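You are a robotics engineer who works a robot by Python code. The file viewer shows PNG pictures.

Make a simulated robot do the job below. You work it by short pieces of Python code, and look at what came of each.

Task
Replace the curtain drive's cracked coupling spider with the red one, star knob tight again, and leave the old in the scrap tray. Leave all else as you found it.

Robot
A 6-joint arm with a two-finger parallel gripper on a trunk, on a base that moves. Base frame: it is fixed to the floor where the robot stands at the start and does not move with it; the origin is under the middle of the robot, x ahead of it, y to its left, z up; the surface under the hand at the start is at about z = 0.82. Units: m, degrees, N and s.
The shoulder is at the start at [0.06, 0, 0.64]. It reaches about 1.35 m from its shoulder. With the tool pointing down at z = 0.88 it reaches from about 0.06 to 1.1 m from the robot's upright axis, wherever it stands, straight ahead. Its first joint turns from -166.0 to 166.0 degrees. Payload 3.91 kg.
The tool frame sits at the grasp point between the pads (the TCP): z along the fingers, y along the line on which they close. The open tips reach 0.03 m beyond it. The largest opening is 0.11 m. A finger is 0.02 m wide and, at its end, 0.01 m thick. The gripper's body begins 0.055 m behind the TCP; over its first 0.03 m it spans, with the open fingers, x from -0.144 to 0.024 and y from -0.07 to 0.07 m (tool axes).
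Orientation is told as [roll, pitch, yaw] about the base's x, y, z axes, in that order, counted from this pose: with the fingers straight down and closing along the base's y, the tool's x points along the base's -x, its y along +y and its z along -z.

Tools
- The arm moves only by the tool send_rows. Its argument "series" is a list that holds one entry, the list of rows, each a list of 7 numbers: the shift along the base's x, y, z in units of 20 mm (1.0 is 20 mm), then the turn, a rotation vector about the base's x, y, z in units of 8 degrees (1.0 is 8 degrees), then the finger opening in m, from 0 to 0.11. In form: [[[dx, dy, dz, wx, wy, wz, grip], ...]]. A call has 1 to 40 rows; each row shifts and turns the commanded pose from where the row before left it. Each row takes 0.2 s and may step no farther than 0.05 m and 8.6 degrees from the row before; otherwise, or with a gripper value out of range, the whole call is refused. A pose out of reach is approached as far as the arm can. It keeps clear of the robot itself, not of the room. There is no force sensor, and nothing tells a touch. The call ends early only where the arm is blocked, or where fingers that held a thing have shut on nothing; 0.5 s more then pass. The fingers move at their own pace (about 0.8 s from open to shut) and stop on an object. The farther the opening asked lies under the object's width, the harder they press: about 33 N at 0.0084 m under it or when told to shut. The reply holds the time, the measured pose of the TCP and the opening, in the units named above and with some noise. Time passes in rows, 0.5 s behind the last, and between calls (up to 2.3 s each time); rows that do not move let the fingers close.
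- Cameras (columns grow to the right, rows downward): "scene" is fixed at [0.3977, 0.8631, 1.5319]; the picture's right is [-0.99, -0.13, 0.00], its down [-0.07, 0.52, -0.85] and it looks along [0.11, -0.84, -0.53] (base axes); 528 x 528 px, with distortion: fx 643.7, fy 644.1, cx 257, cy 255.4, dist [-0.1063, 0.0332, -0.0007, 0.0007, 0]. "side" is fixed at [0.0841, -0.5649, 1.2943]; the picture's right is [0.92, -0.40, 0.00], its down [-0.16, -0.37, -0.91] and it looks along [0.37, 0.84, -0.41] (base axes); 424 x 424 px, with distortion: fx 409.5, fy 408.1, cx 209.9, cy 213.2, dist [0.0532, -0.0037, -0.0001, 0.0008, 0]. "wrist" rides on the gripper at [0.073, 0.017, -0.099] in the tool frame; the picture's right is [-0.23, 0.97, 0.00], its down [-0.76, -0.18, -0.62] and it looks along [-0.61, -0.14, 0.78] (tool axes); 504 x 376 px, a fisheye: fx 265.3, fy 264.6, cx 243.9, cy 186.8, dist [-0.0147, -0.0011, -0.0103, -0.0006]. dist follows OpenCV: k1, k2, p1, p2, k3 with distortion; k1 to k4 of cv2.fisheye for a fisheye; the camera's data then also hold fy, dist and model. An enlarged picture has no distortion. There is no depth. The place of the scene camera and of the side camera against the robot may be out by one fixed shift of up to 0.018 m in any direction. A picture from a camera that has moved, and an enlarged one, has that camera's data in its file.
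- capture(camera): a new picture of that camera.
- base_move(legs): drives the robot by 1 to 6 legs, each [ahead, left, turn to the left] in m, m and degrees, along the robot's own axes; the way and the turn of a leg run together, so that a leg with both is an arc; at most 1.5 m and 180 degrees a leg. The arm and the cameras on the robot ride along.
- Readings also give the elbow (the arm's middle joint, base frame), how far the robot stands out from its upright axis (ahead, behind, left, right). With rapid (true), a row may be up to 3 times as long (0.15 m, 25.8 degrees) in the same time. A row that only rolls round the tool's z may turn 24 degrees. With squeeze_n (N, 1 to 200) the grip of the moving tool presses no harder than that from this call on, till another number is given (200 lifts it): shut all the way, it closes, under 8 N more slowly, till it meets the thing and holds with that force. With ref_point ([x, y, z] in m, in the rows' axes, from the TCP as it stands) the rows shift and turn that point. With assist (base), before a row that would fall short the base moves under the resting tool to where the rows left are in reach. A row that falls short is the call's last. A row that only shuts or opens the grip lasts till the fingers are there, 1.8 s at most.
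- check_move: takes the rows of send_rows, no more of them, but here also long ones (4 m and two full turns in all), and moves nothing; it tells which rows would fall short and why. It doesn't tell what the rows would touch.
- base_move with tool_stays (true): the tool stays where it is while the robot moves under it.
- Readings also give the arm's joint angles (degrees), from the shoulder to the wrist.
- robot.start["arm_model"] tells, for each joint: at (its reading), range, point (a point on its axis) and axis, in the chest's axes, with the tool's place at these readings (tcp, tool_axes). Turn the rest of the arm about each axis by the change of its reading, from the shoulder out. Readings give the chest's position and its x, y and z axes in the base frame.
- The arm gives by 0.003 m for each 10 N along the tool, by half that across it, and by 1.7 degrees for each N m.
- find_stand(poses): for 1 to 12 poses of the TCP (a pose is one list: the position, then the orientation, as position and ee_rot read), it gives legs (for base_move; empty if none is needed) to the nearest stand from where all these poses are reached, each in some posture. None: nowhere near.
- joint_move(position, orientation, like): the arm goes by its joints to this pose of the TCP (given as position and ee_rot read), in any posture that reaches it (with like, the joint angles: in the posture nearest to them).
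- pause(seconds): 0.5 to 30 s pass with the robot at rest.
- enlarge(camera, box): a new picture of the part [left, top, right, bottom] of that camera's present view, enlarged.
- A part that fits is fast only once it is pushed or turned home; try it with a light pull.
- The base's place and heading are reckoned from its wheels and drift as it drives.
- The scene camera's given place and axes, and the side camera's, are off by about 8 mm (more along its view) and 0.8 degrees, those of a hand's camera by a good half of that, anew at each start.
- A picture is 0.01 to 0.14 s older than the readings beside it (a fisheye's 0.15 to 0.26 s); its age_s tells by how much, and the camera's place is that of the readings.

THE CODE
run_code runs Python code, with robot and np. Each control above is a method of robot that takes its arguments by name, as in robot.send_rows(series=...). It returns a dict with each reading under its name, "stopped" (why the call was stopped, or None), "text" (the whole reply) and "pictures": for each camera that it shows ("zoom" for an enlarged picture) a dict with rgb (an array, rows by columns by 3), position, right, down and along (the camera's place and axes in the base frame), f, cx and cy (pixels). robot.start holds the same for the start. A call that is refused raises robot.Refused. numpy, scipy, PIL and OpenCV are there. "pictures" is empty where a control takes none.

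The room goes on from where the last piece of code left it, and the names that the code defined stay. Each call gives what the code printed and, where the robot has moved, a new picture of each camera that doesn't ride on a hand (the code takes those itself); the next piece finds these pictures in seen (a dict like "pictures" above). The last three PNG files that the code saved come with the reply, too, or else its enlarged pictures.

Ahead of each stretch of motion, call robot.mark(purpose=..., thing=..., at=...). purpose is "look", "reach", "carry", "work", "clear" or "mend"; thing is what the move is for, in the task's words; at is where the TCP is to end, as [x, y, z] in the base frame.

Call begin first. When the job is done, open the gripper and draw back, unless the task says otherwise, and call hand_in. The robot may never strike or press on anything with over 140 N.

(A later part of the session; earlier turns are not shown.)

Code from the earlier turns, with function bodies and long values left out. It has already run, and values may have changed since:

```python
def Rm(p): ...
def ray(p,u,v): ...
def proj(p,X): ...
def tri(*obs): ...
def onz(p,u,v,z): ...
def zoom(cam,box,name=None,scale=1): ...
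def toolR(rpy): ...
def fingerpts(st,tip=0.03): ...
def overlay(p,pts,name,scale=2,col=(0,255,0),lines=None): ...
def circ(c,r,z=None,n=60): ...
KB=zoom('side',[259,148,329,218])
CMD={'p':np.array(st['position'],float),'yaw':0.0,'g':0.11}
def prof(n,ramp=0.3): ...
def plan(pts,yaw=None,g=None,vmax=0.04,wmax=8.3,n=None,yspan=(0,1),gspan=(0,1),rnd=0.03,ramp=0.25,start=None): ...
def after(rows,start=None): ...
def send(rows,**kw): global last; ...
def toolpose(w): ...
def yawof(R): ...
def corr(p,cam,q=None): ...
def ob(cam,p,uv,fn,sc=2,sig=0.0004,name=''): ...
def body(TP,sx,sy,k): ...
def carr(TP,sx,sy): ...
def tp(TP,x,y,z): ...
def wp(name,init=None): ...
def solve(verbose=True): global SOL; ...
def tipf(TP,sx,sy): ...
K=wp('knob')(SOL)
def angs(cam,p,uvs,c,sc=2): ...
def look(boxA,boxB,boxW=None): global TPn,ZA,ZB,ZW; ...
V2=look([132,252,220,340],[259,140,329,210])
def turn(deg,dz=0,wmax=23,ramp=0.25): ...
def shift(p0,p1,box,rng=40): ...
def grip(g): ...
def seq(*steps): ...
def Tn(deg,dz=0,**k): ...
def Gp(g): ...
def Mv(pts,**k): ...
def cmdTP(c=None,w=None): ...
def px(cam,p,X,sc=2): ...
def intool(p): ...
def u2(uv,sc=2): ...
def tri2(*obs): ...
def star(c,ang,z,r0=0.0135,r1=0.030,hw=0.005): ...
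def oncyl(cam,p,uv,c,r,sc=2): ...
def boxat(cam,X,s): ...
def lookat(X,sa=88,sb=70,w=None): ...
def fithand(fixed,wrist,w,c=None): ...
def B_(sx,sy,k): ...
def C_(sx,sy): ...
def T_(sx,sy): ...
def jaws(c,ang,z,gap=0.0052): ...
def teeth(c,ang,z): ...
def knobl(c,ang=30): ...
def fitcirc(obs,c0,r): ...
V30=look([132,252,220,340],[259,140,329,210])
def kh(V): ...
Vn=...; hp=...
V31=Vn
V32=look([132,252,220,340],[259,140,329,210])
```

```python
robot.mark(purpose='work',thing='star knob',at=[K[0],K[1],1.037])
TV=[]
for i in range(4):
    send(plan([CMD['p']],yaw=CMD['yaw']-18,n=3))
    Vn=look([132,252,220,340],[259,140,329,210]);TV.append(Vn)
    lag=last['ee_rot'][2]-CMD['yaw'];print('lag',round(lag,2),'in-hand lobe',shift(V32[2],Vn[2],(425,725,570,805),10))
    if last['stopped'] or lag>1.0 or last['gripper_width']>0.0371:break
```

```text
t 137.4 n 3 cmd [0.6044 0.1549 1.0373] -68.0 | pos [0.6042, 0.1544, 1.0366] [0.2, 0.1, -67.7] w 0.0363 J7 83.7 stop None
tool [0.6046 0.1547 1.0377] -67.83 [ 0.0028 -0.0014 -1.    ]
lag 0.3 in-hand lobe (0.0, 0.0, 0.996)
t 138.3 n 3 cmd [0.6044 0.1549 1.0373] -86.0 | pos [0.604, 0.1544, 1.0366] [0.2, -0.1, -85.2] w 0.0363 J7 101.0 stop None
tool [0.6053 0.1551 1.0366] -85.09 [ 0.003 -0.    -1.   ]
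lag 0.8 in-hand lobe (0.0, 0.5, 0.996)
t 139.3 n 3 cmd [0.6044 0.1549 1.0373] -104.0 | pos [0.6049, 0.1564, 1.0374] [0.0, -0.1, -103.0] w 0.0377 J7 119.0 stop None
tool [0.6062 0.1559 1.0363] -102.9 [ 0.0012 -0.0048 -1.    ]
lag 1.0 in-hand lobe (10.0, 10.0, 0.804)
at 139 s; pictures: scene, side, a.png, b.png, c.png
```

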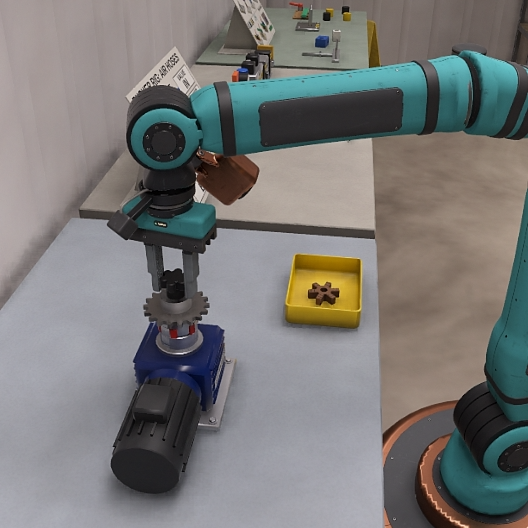

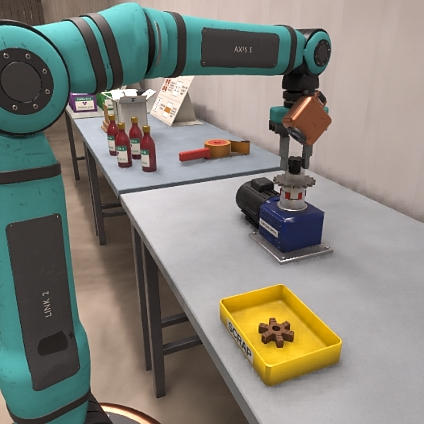

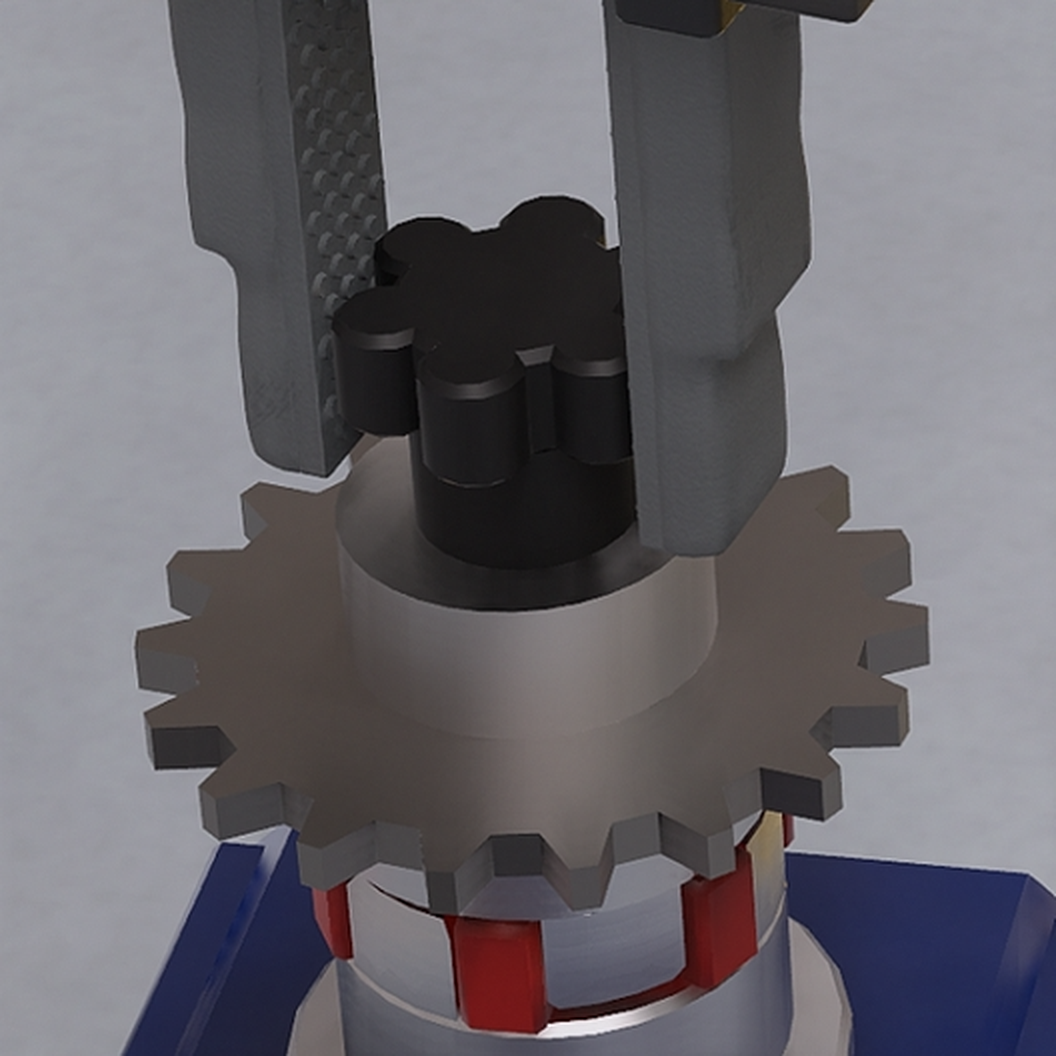

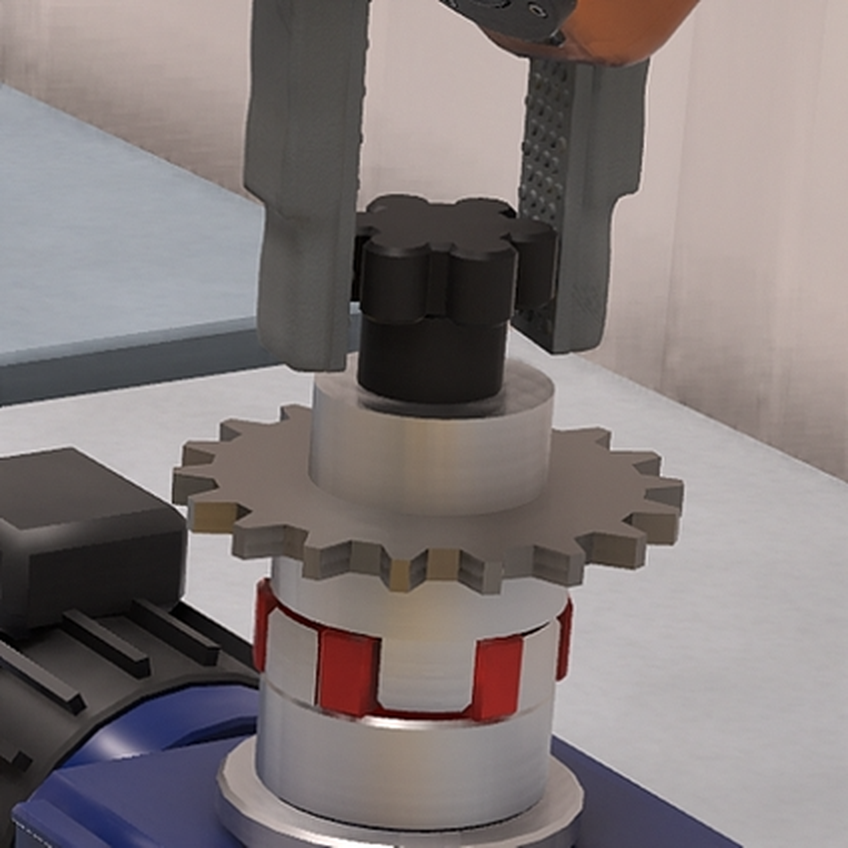

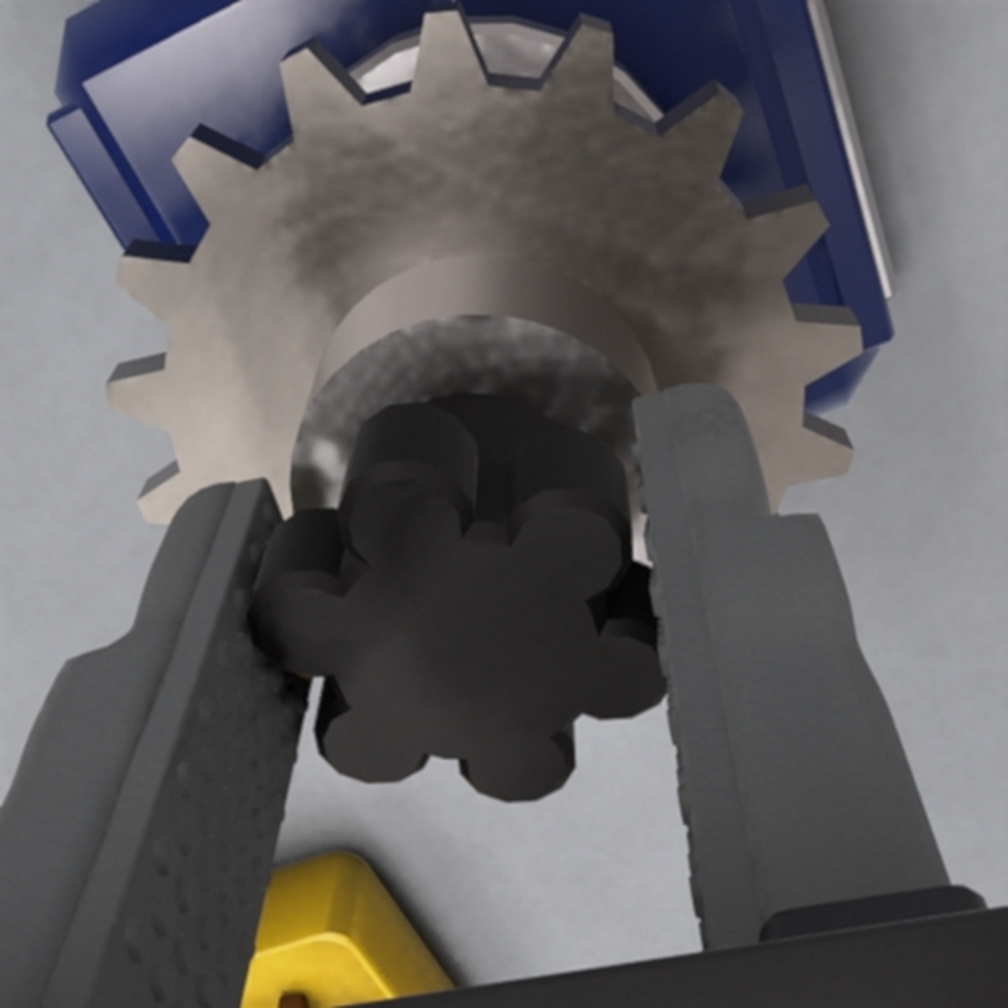

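```python
def edge(p,x0,x1,y0,y1):
    g=p['rgb'].astype(float).mean(2)[y0//2:y1//2,x0//2:x1//2];out=[]
    for col in g.T:
        d=np.abs(np.diff(col));i=int(np.clip(d.argmax(),2,len(d)-3));w=d[i-2:i+3]**2
        out.append((w*np.arange(i-2,i+3)).sum()/w.sum())
    return (np.mean(out)+y0//2)*2
now=[zoom('side',[259,140,329,210]) for i in range(3)]
e0=edge(V2[1],395,470,385,412)
print('neck edge: start',e0,'before last stroke',(e0-edge(V31[1],395,470,385,412))/5.35,'now',[(e0-edge(p,395,470,385,412))/5.35 for p in now])
print(angs('scene',TV[-1][0],[(553,220),(430,241),(385,311),(470,361),(595,338)],K))
overlay(corr(TV[-1][0],'scene'),None,'a.png',lines=knobl(K,23.5))
```

```text
neck edge: start 401.337285749392 before last stroke 0.6347428083348345 now [np.float64(-0.026359766189048443), np.float64(-0.034195681133766566), np.float64(-0.02446532884528734)]
[[  0.0153 -95.    ]
 [  0.0148 -38.4   ]
 [  0.0143  21.6   ]
 [  0.0138  83.8   ]
 [  0.0136 146.4   ]]
at 139 s; pictures: a.png
```

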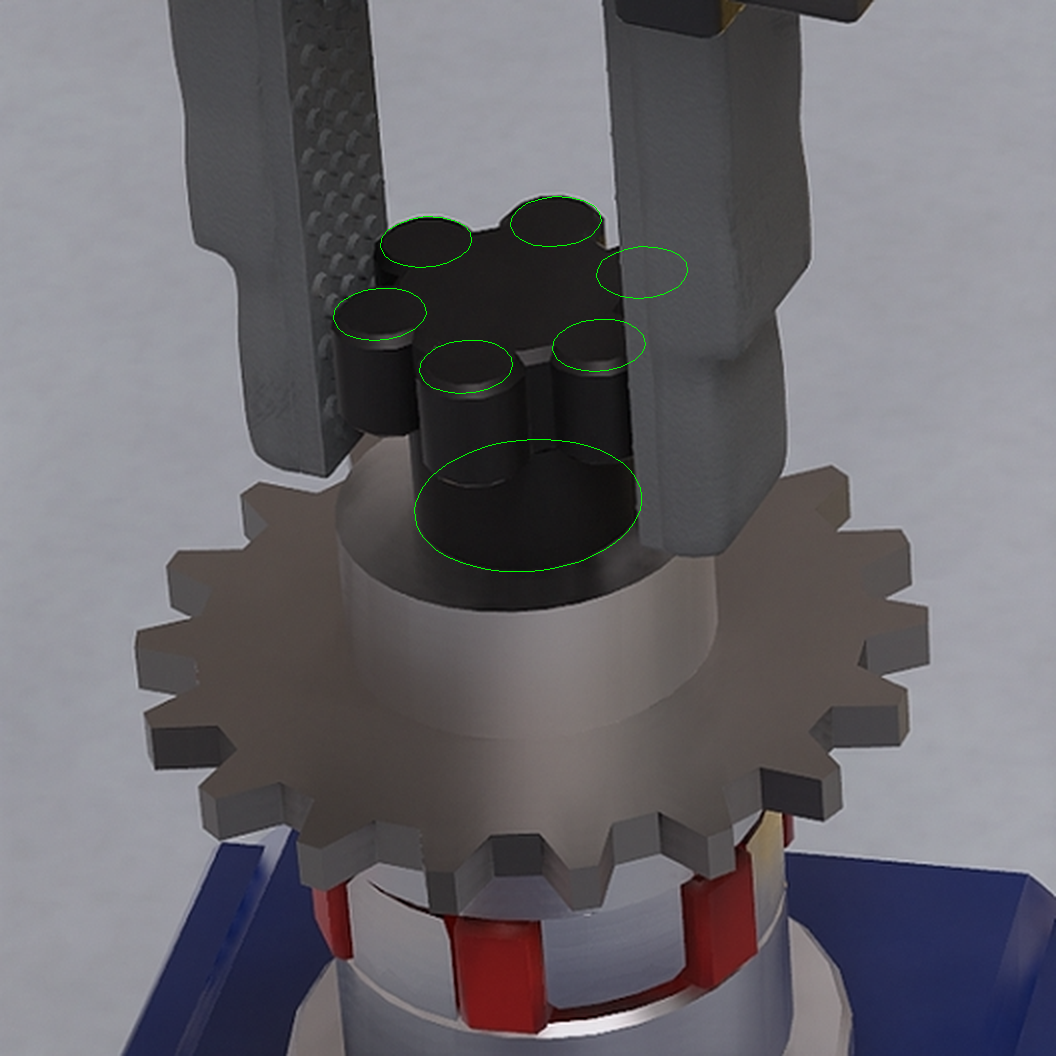

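```python
robot.mark(purpose='work',thing='star knob',at=[K[0],K[1],1.038])
send(plan([CMD['p']+[0,0,0.003]],n=2))
up=(e0-edge(zoom('side',[259,140,329,210]),395,470,376,412))/5.35;print('rise under pull, mm',up)
assert abs(up)<0.25
robot.mark(purpose='clear',thing='star knob',at=[0.50,0.17,1.20])
send(seq(Gp(0.066),Mv([[K[0],K[1],1.13],[0.50,0.17,1.20]],g=0.08,rnd=0.04,vmax=0.04,ramp=0.3)))
FA=zoom('scene',[132,262,220,350],'a.png',2);FB=zoom('side',[259,148,329,218],'b.png',2);zoom('side',[210,265,350,405],'c.png',2)
print('knob vs start mm',(edge(KB,395,470,290,316)-edge(FB,395,470,290,316))/5.35,'hub',shift(KB,FB,(280,440,600,510),15))
```

```text
t 139.9 n 2 cmd [0.6044 0.1549 1.0403] -104.0 | pos [0.6049, 0.1563, 1.0374] [0.1, -0.1, -103.3] w 0.0377 J7 119.3 stop None
rise under pull, mm -0.03368752794132132
t 142.7 n 9 cmd [0.5  0.17 1.2 ] -104.0 | pos [0.5011, 0.1705, 1.2004] [0.1, 0.0, -104.0] w 0.0805 J7 125.1 stop None
knob vs start mm -0.048344165119547526 hub (8.0, 0.0, 0.929)
at 143 s; pictures: scene, side, a.png, b.png, c.png
```

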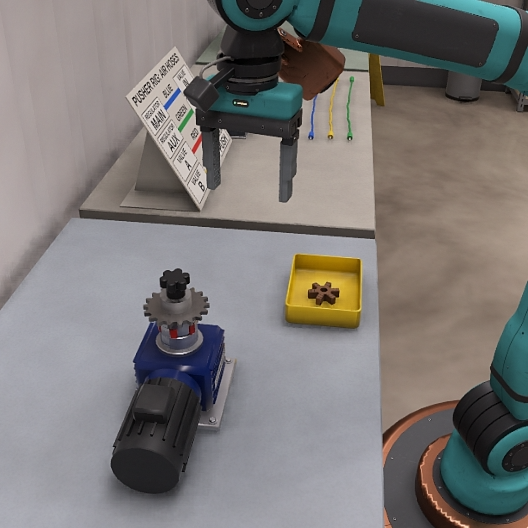

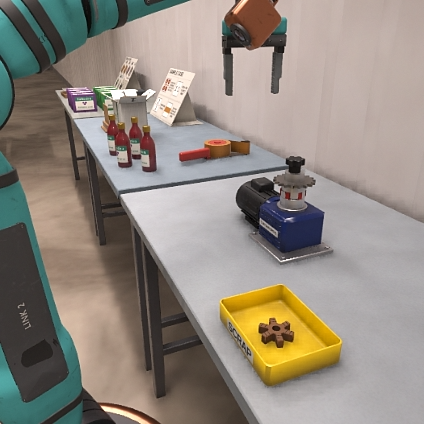

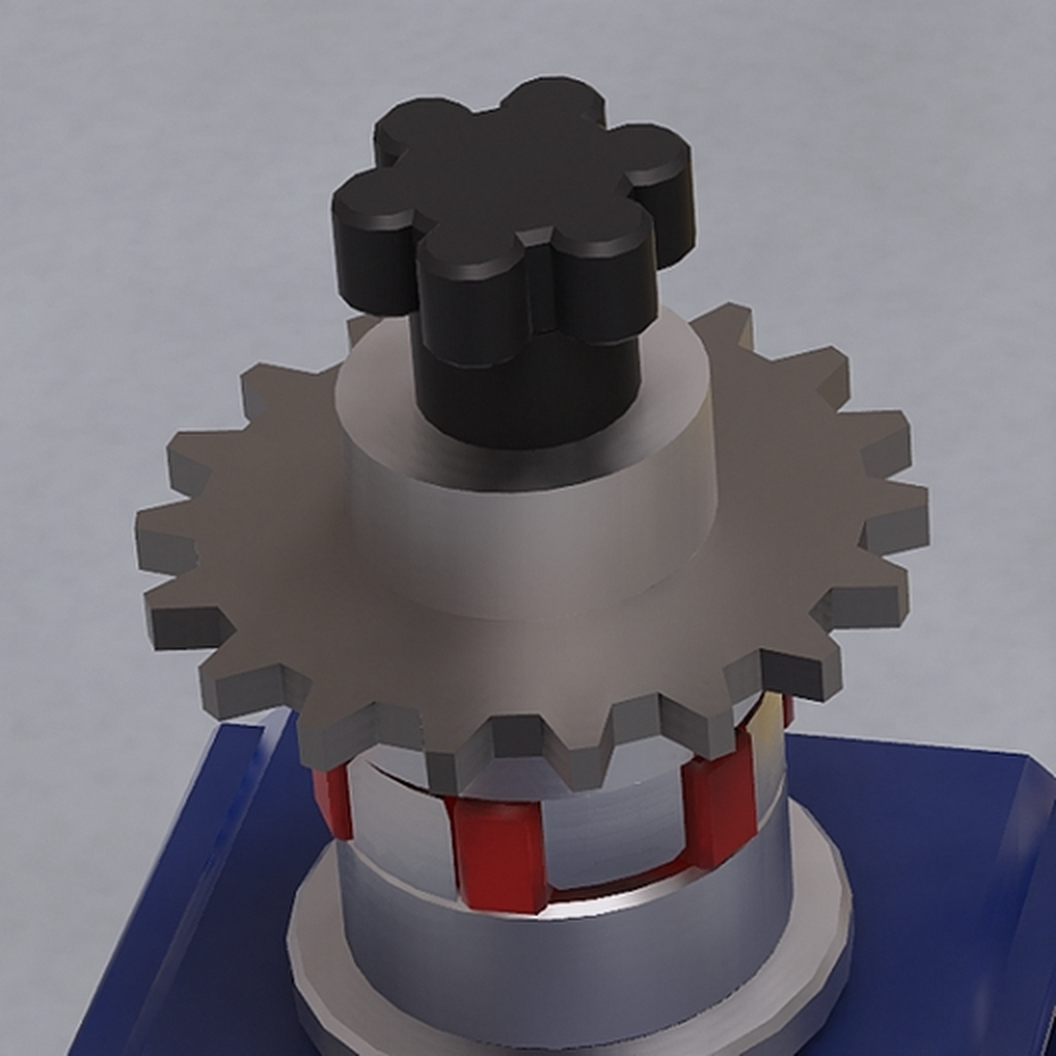

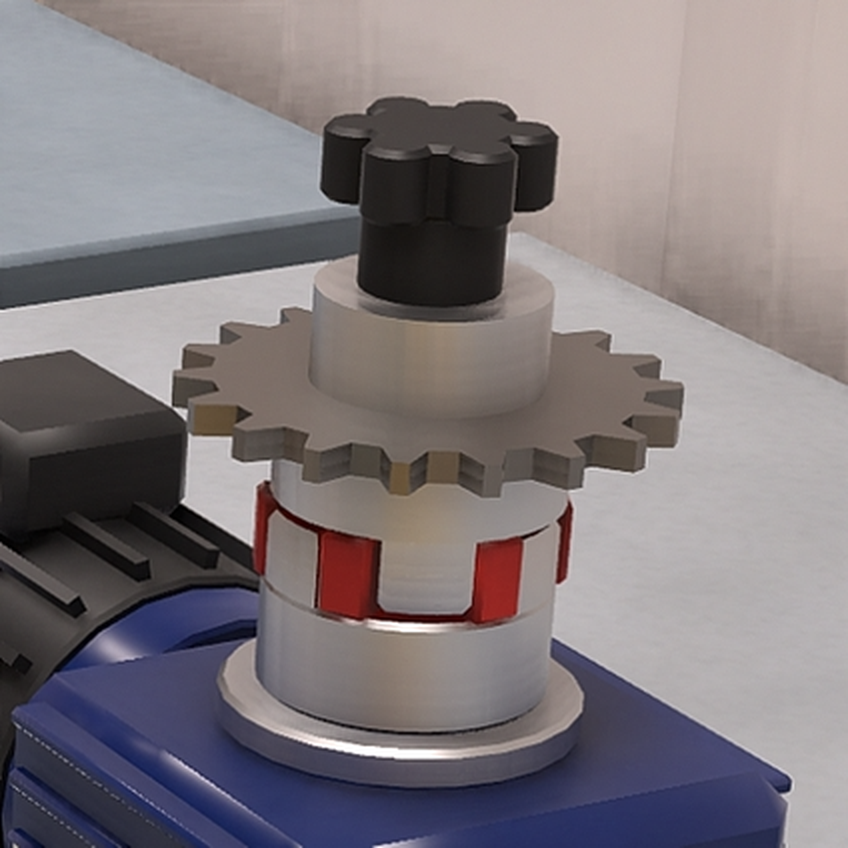

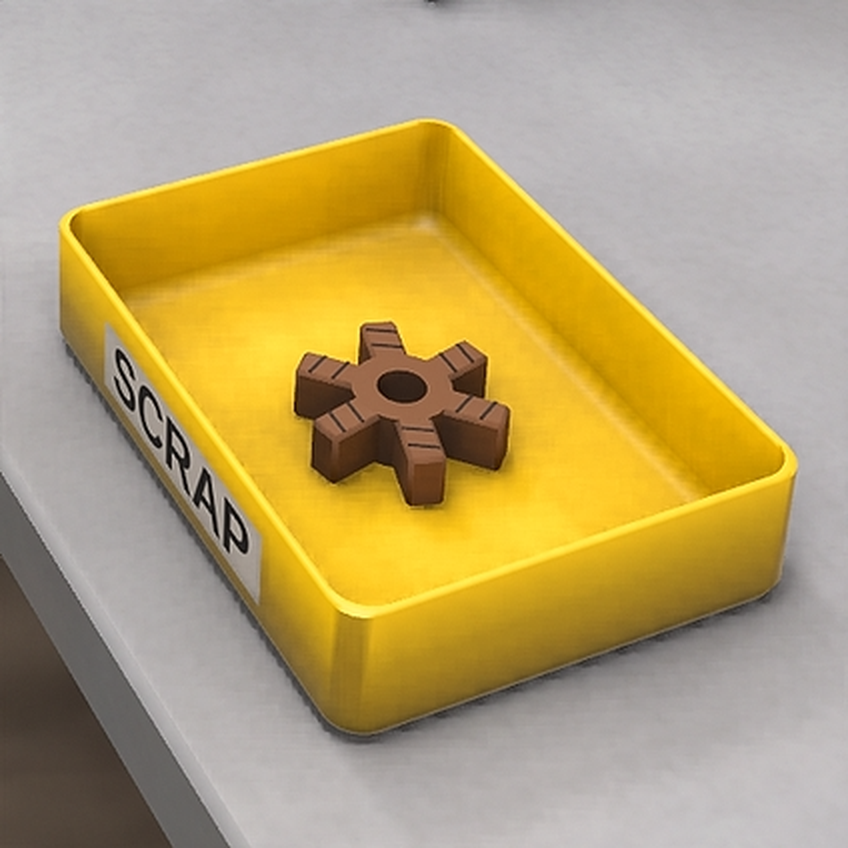

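Request:
hand_in()

```text
Handed in.
```

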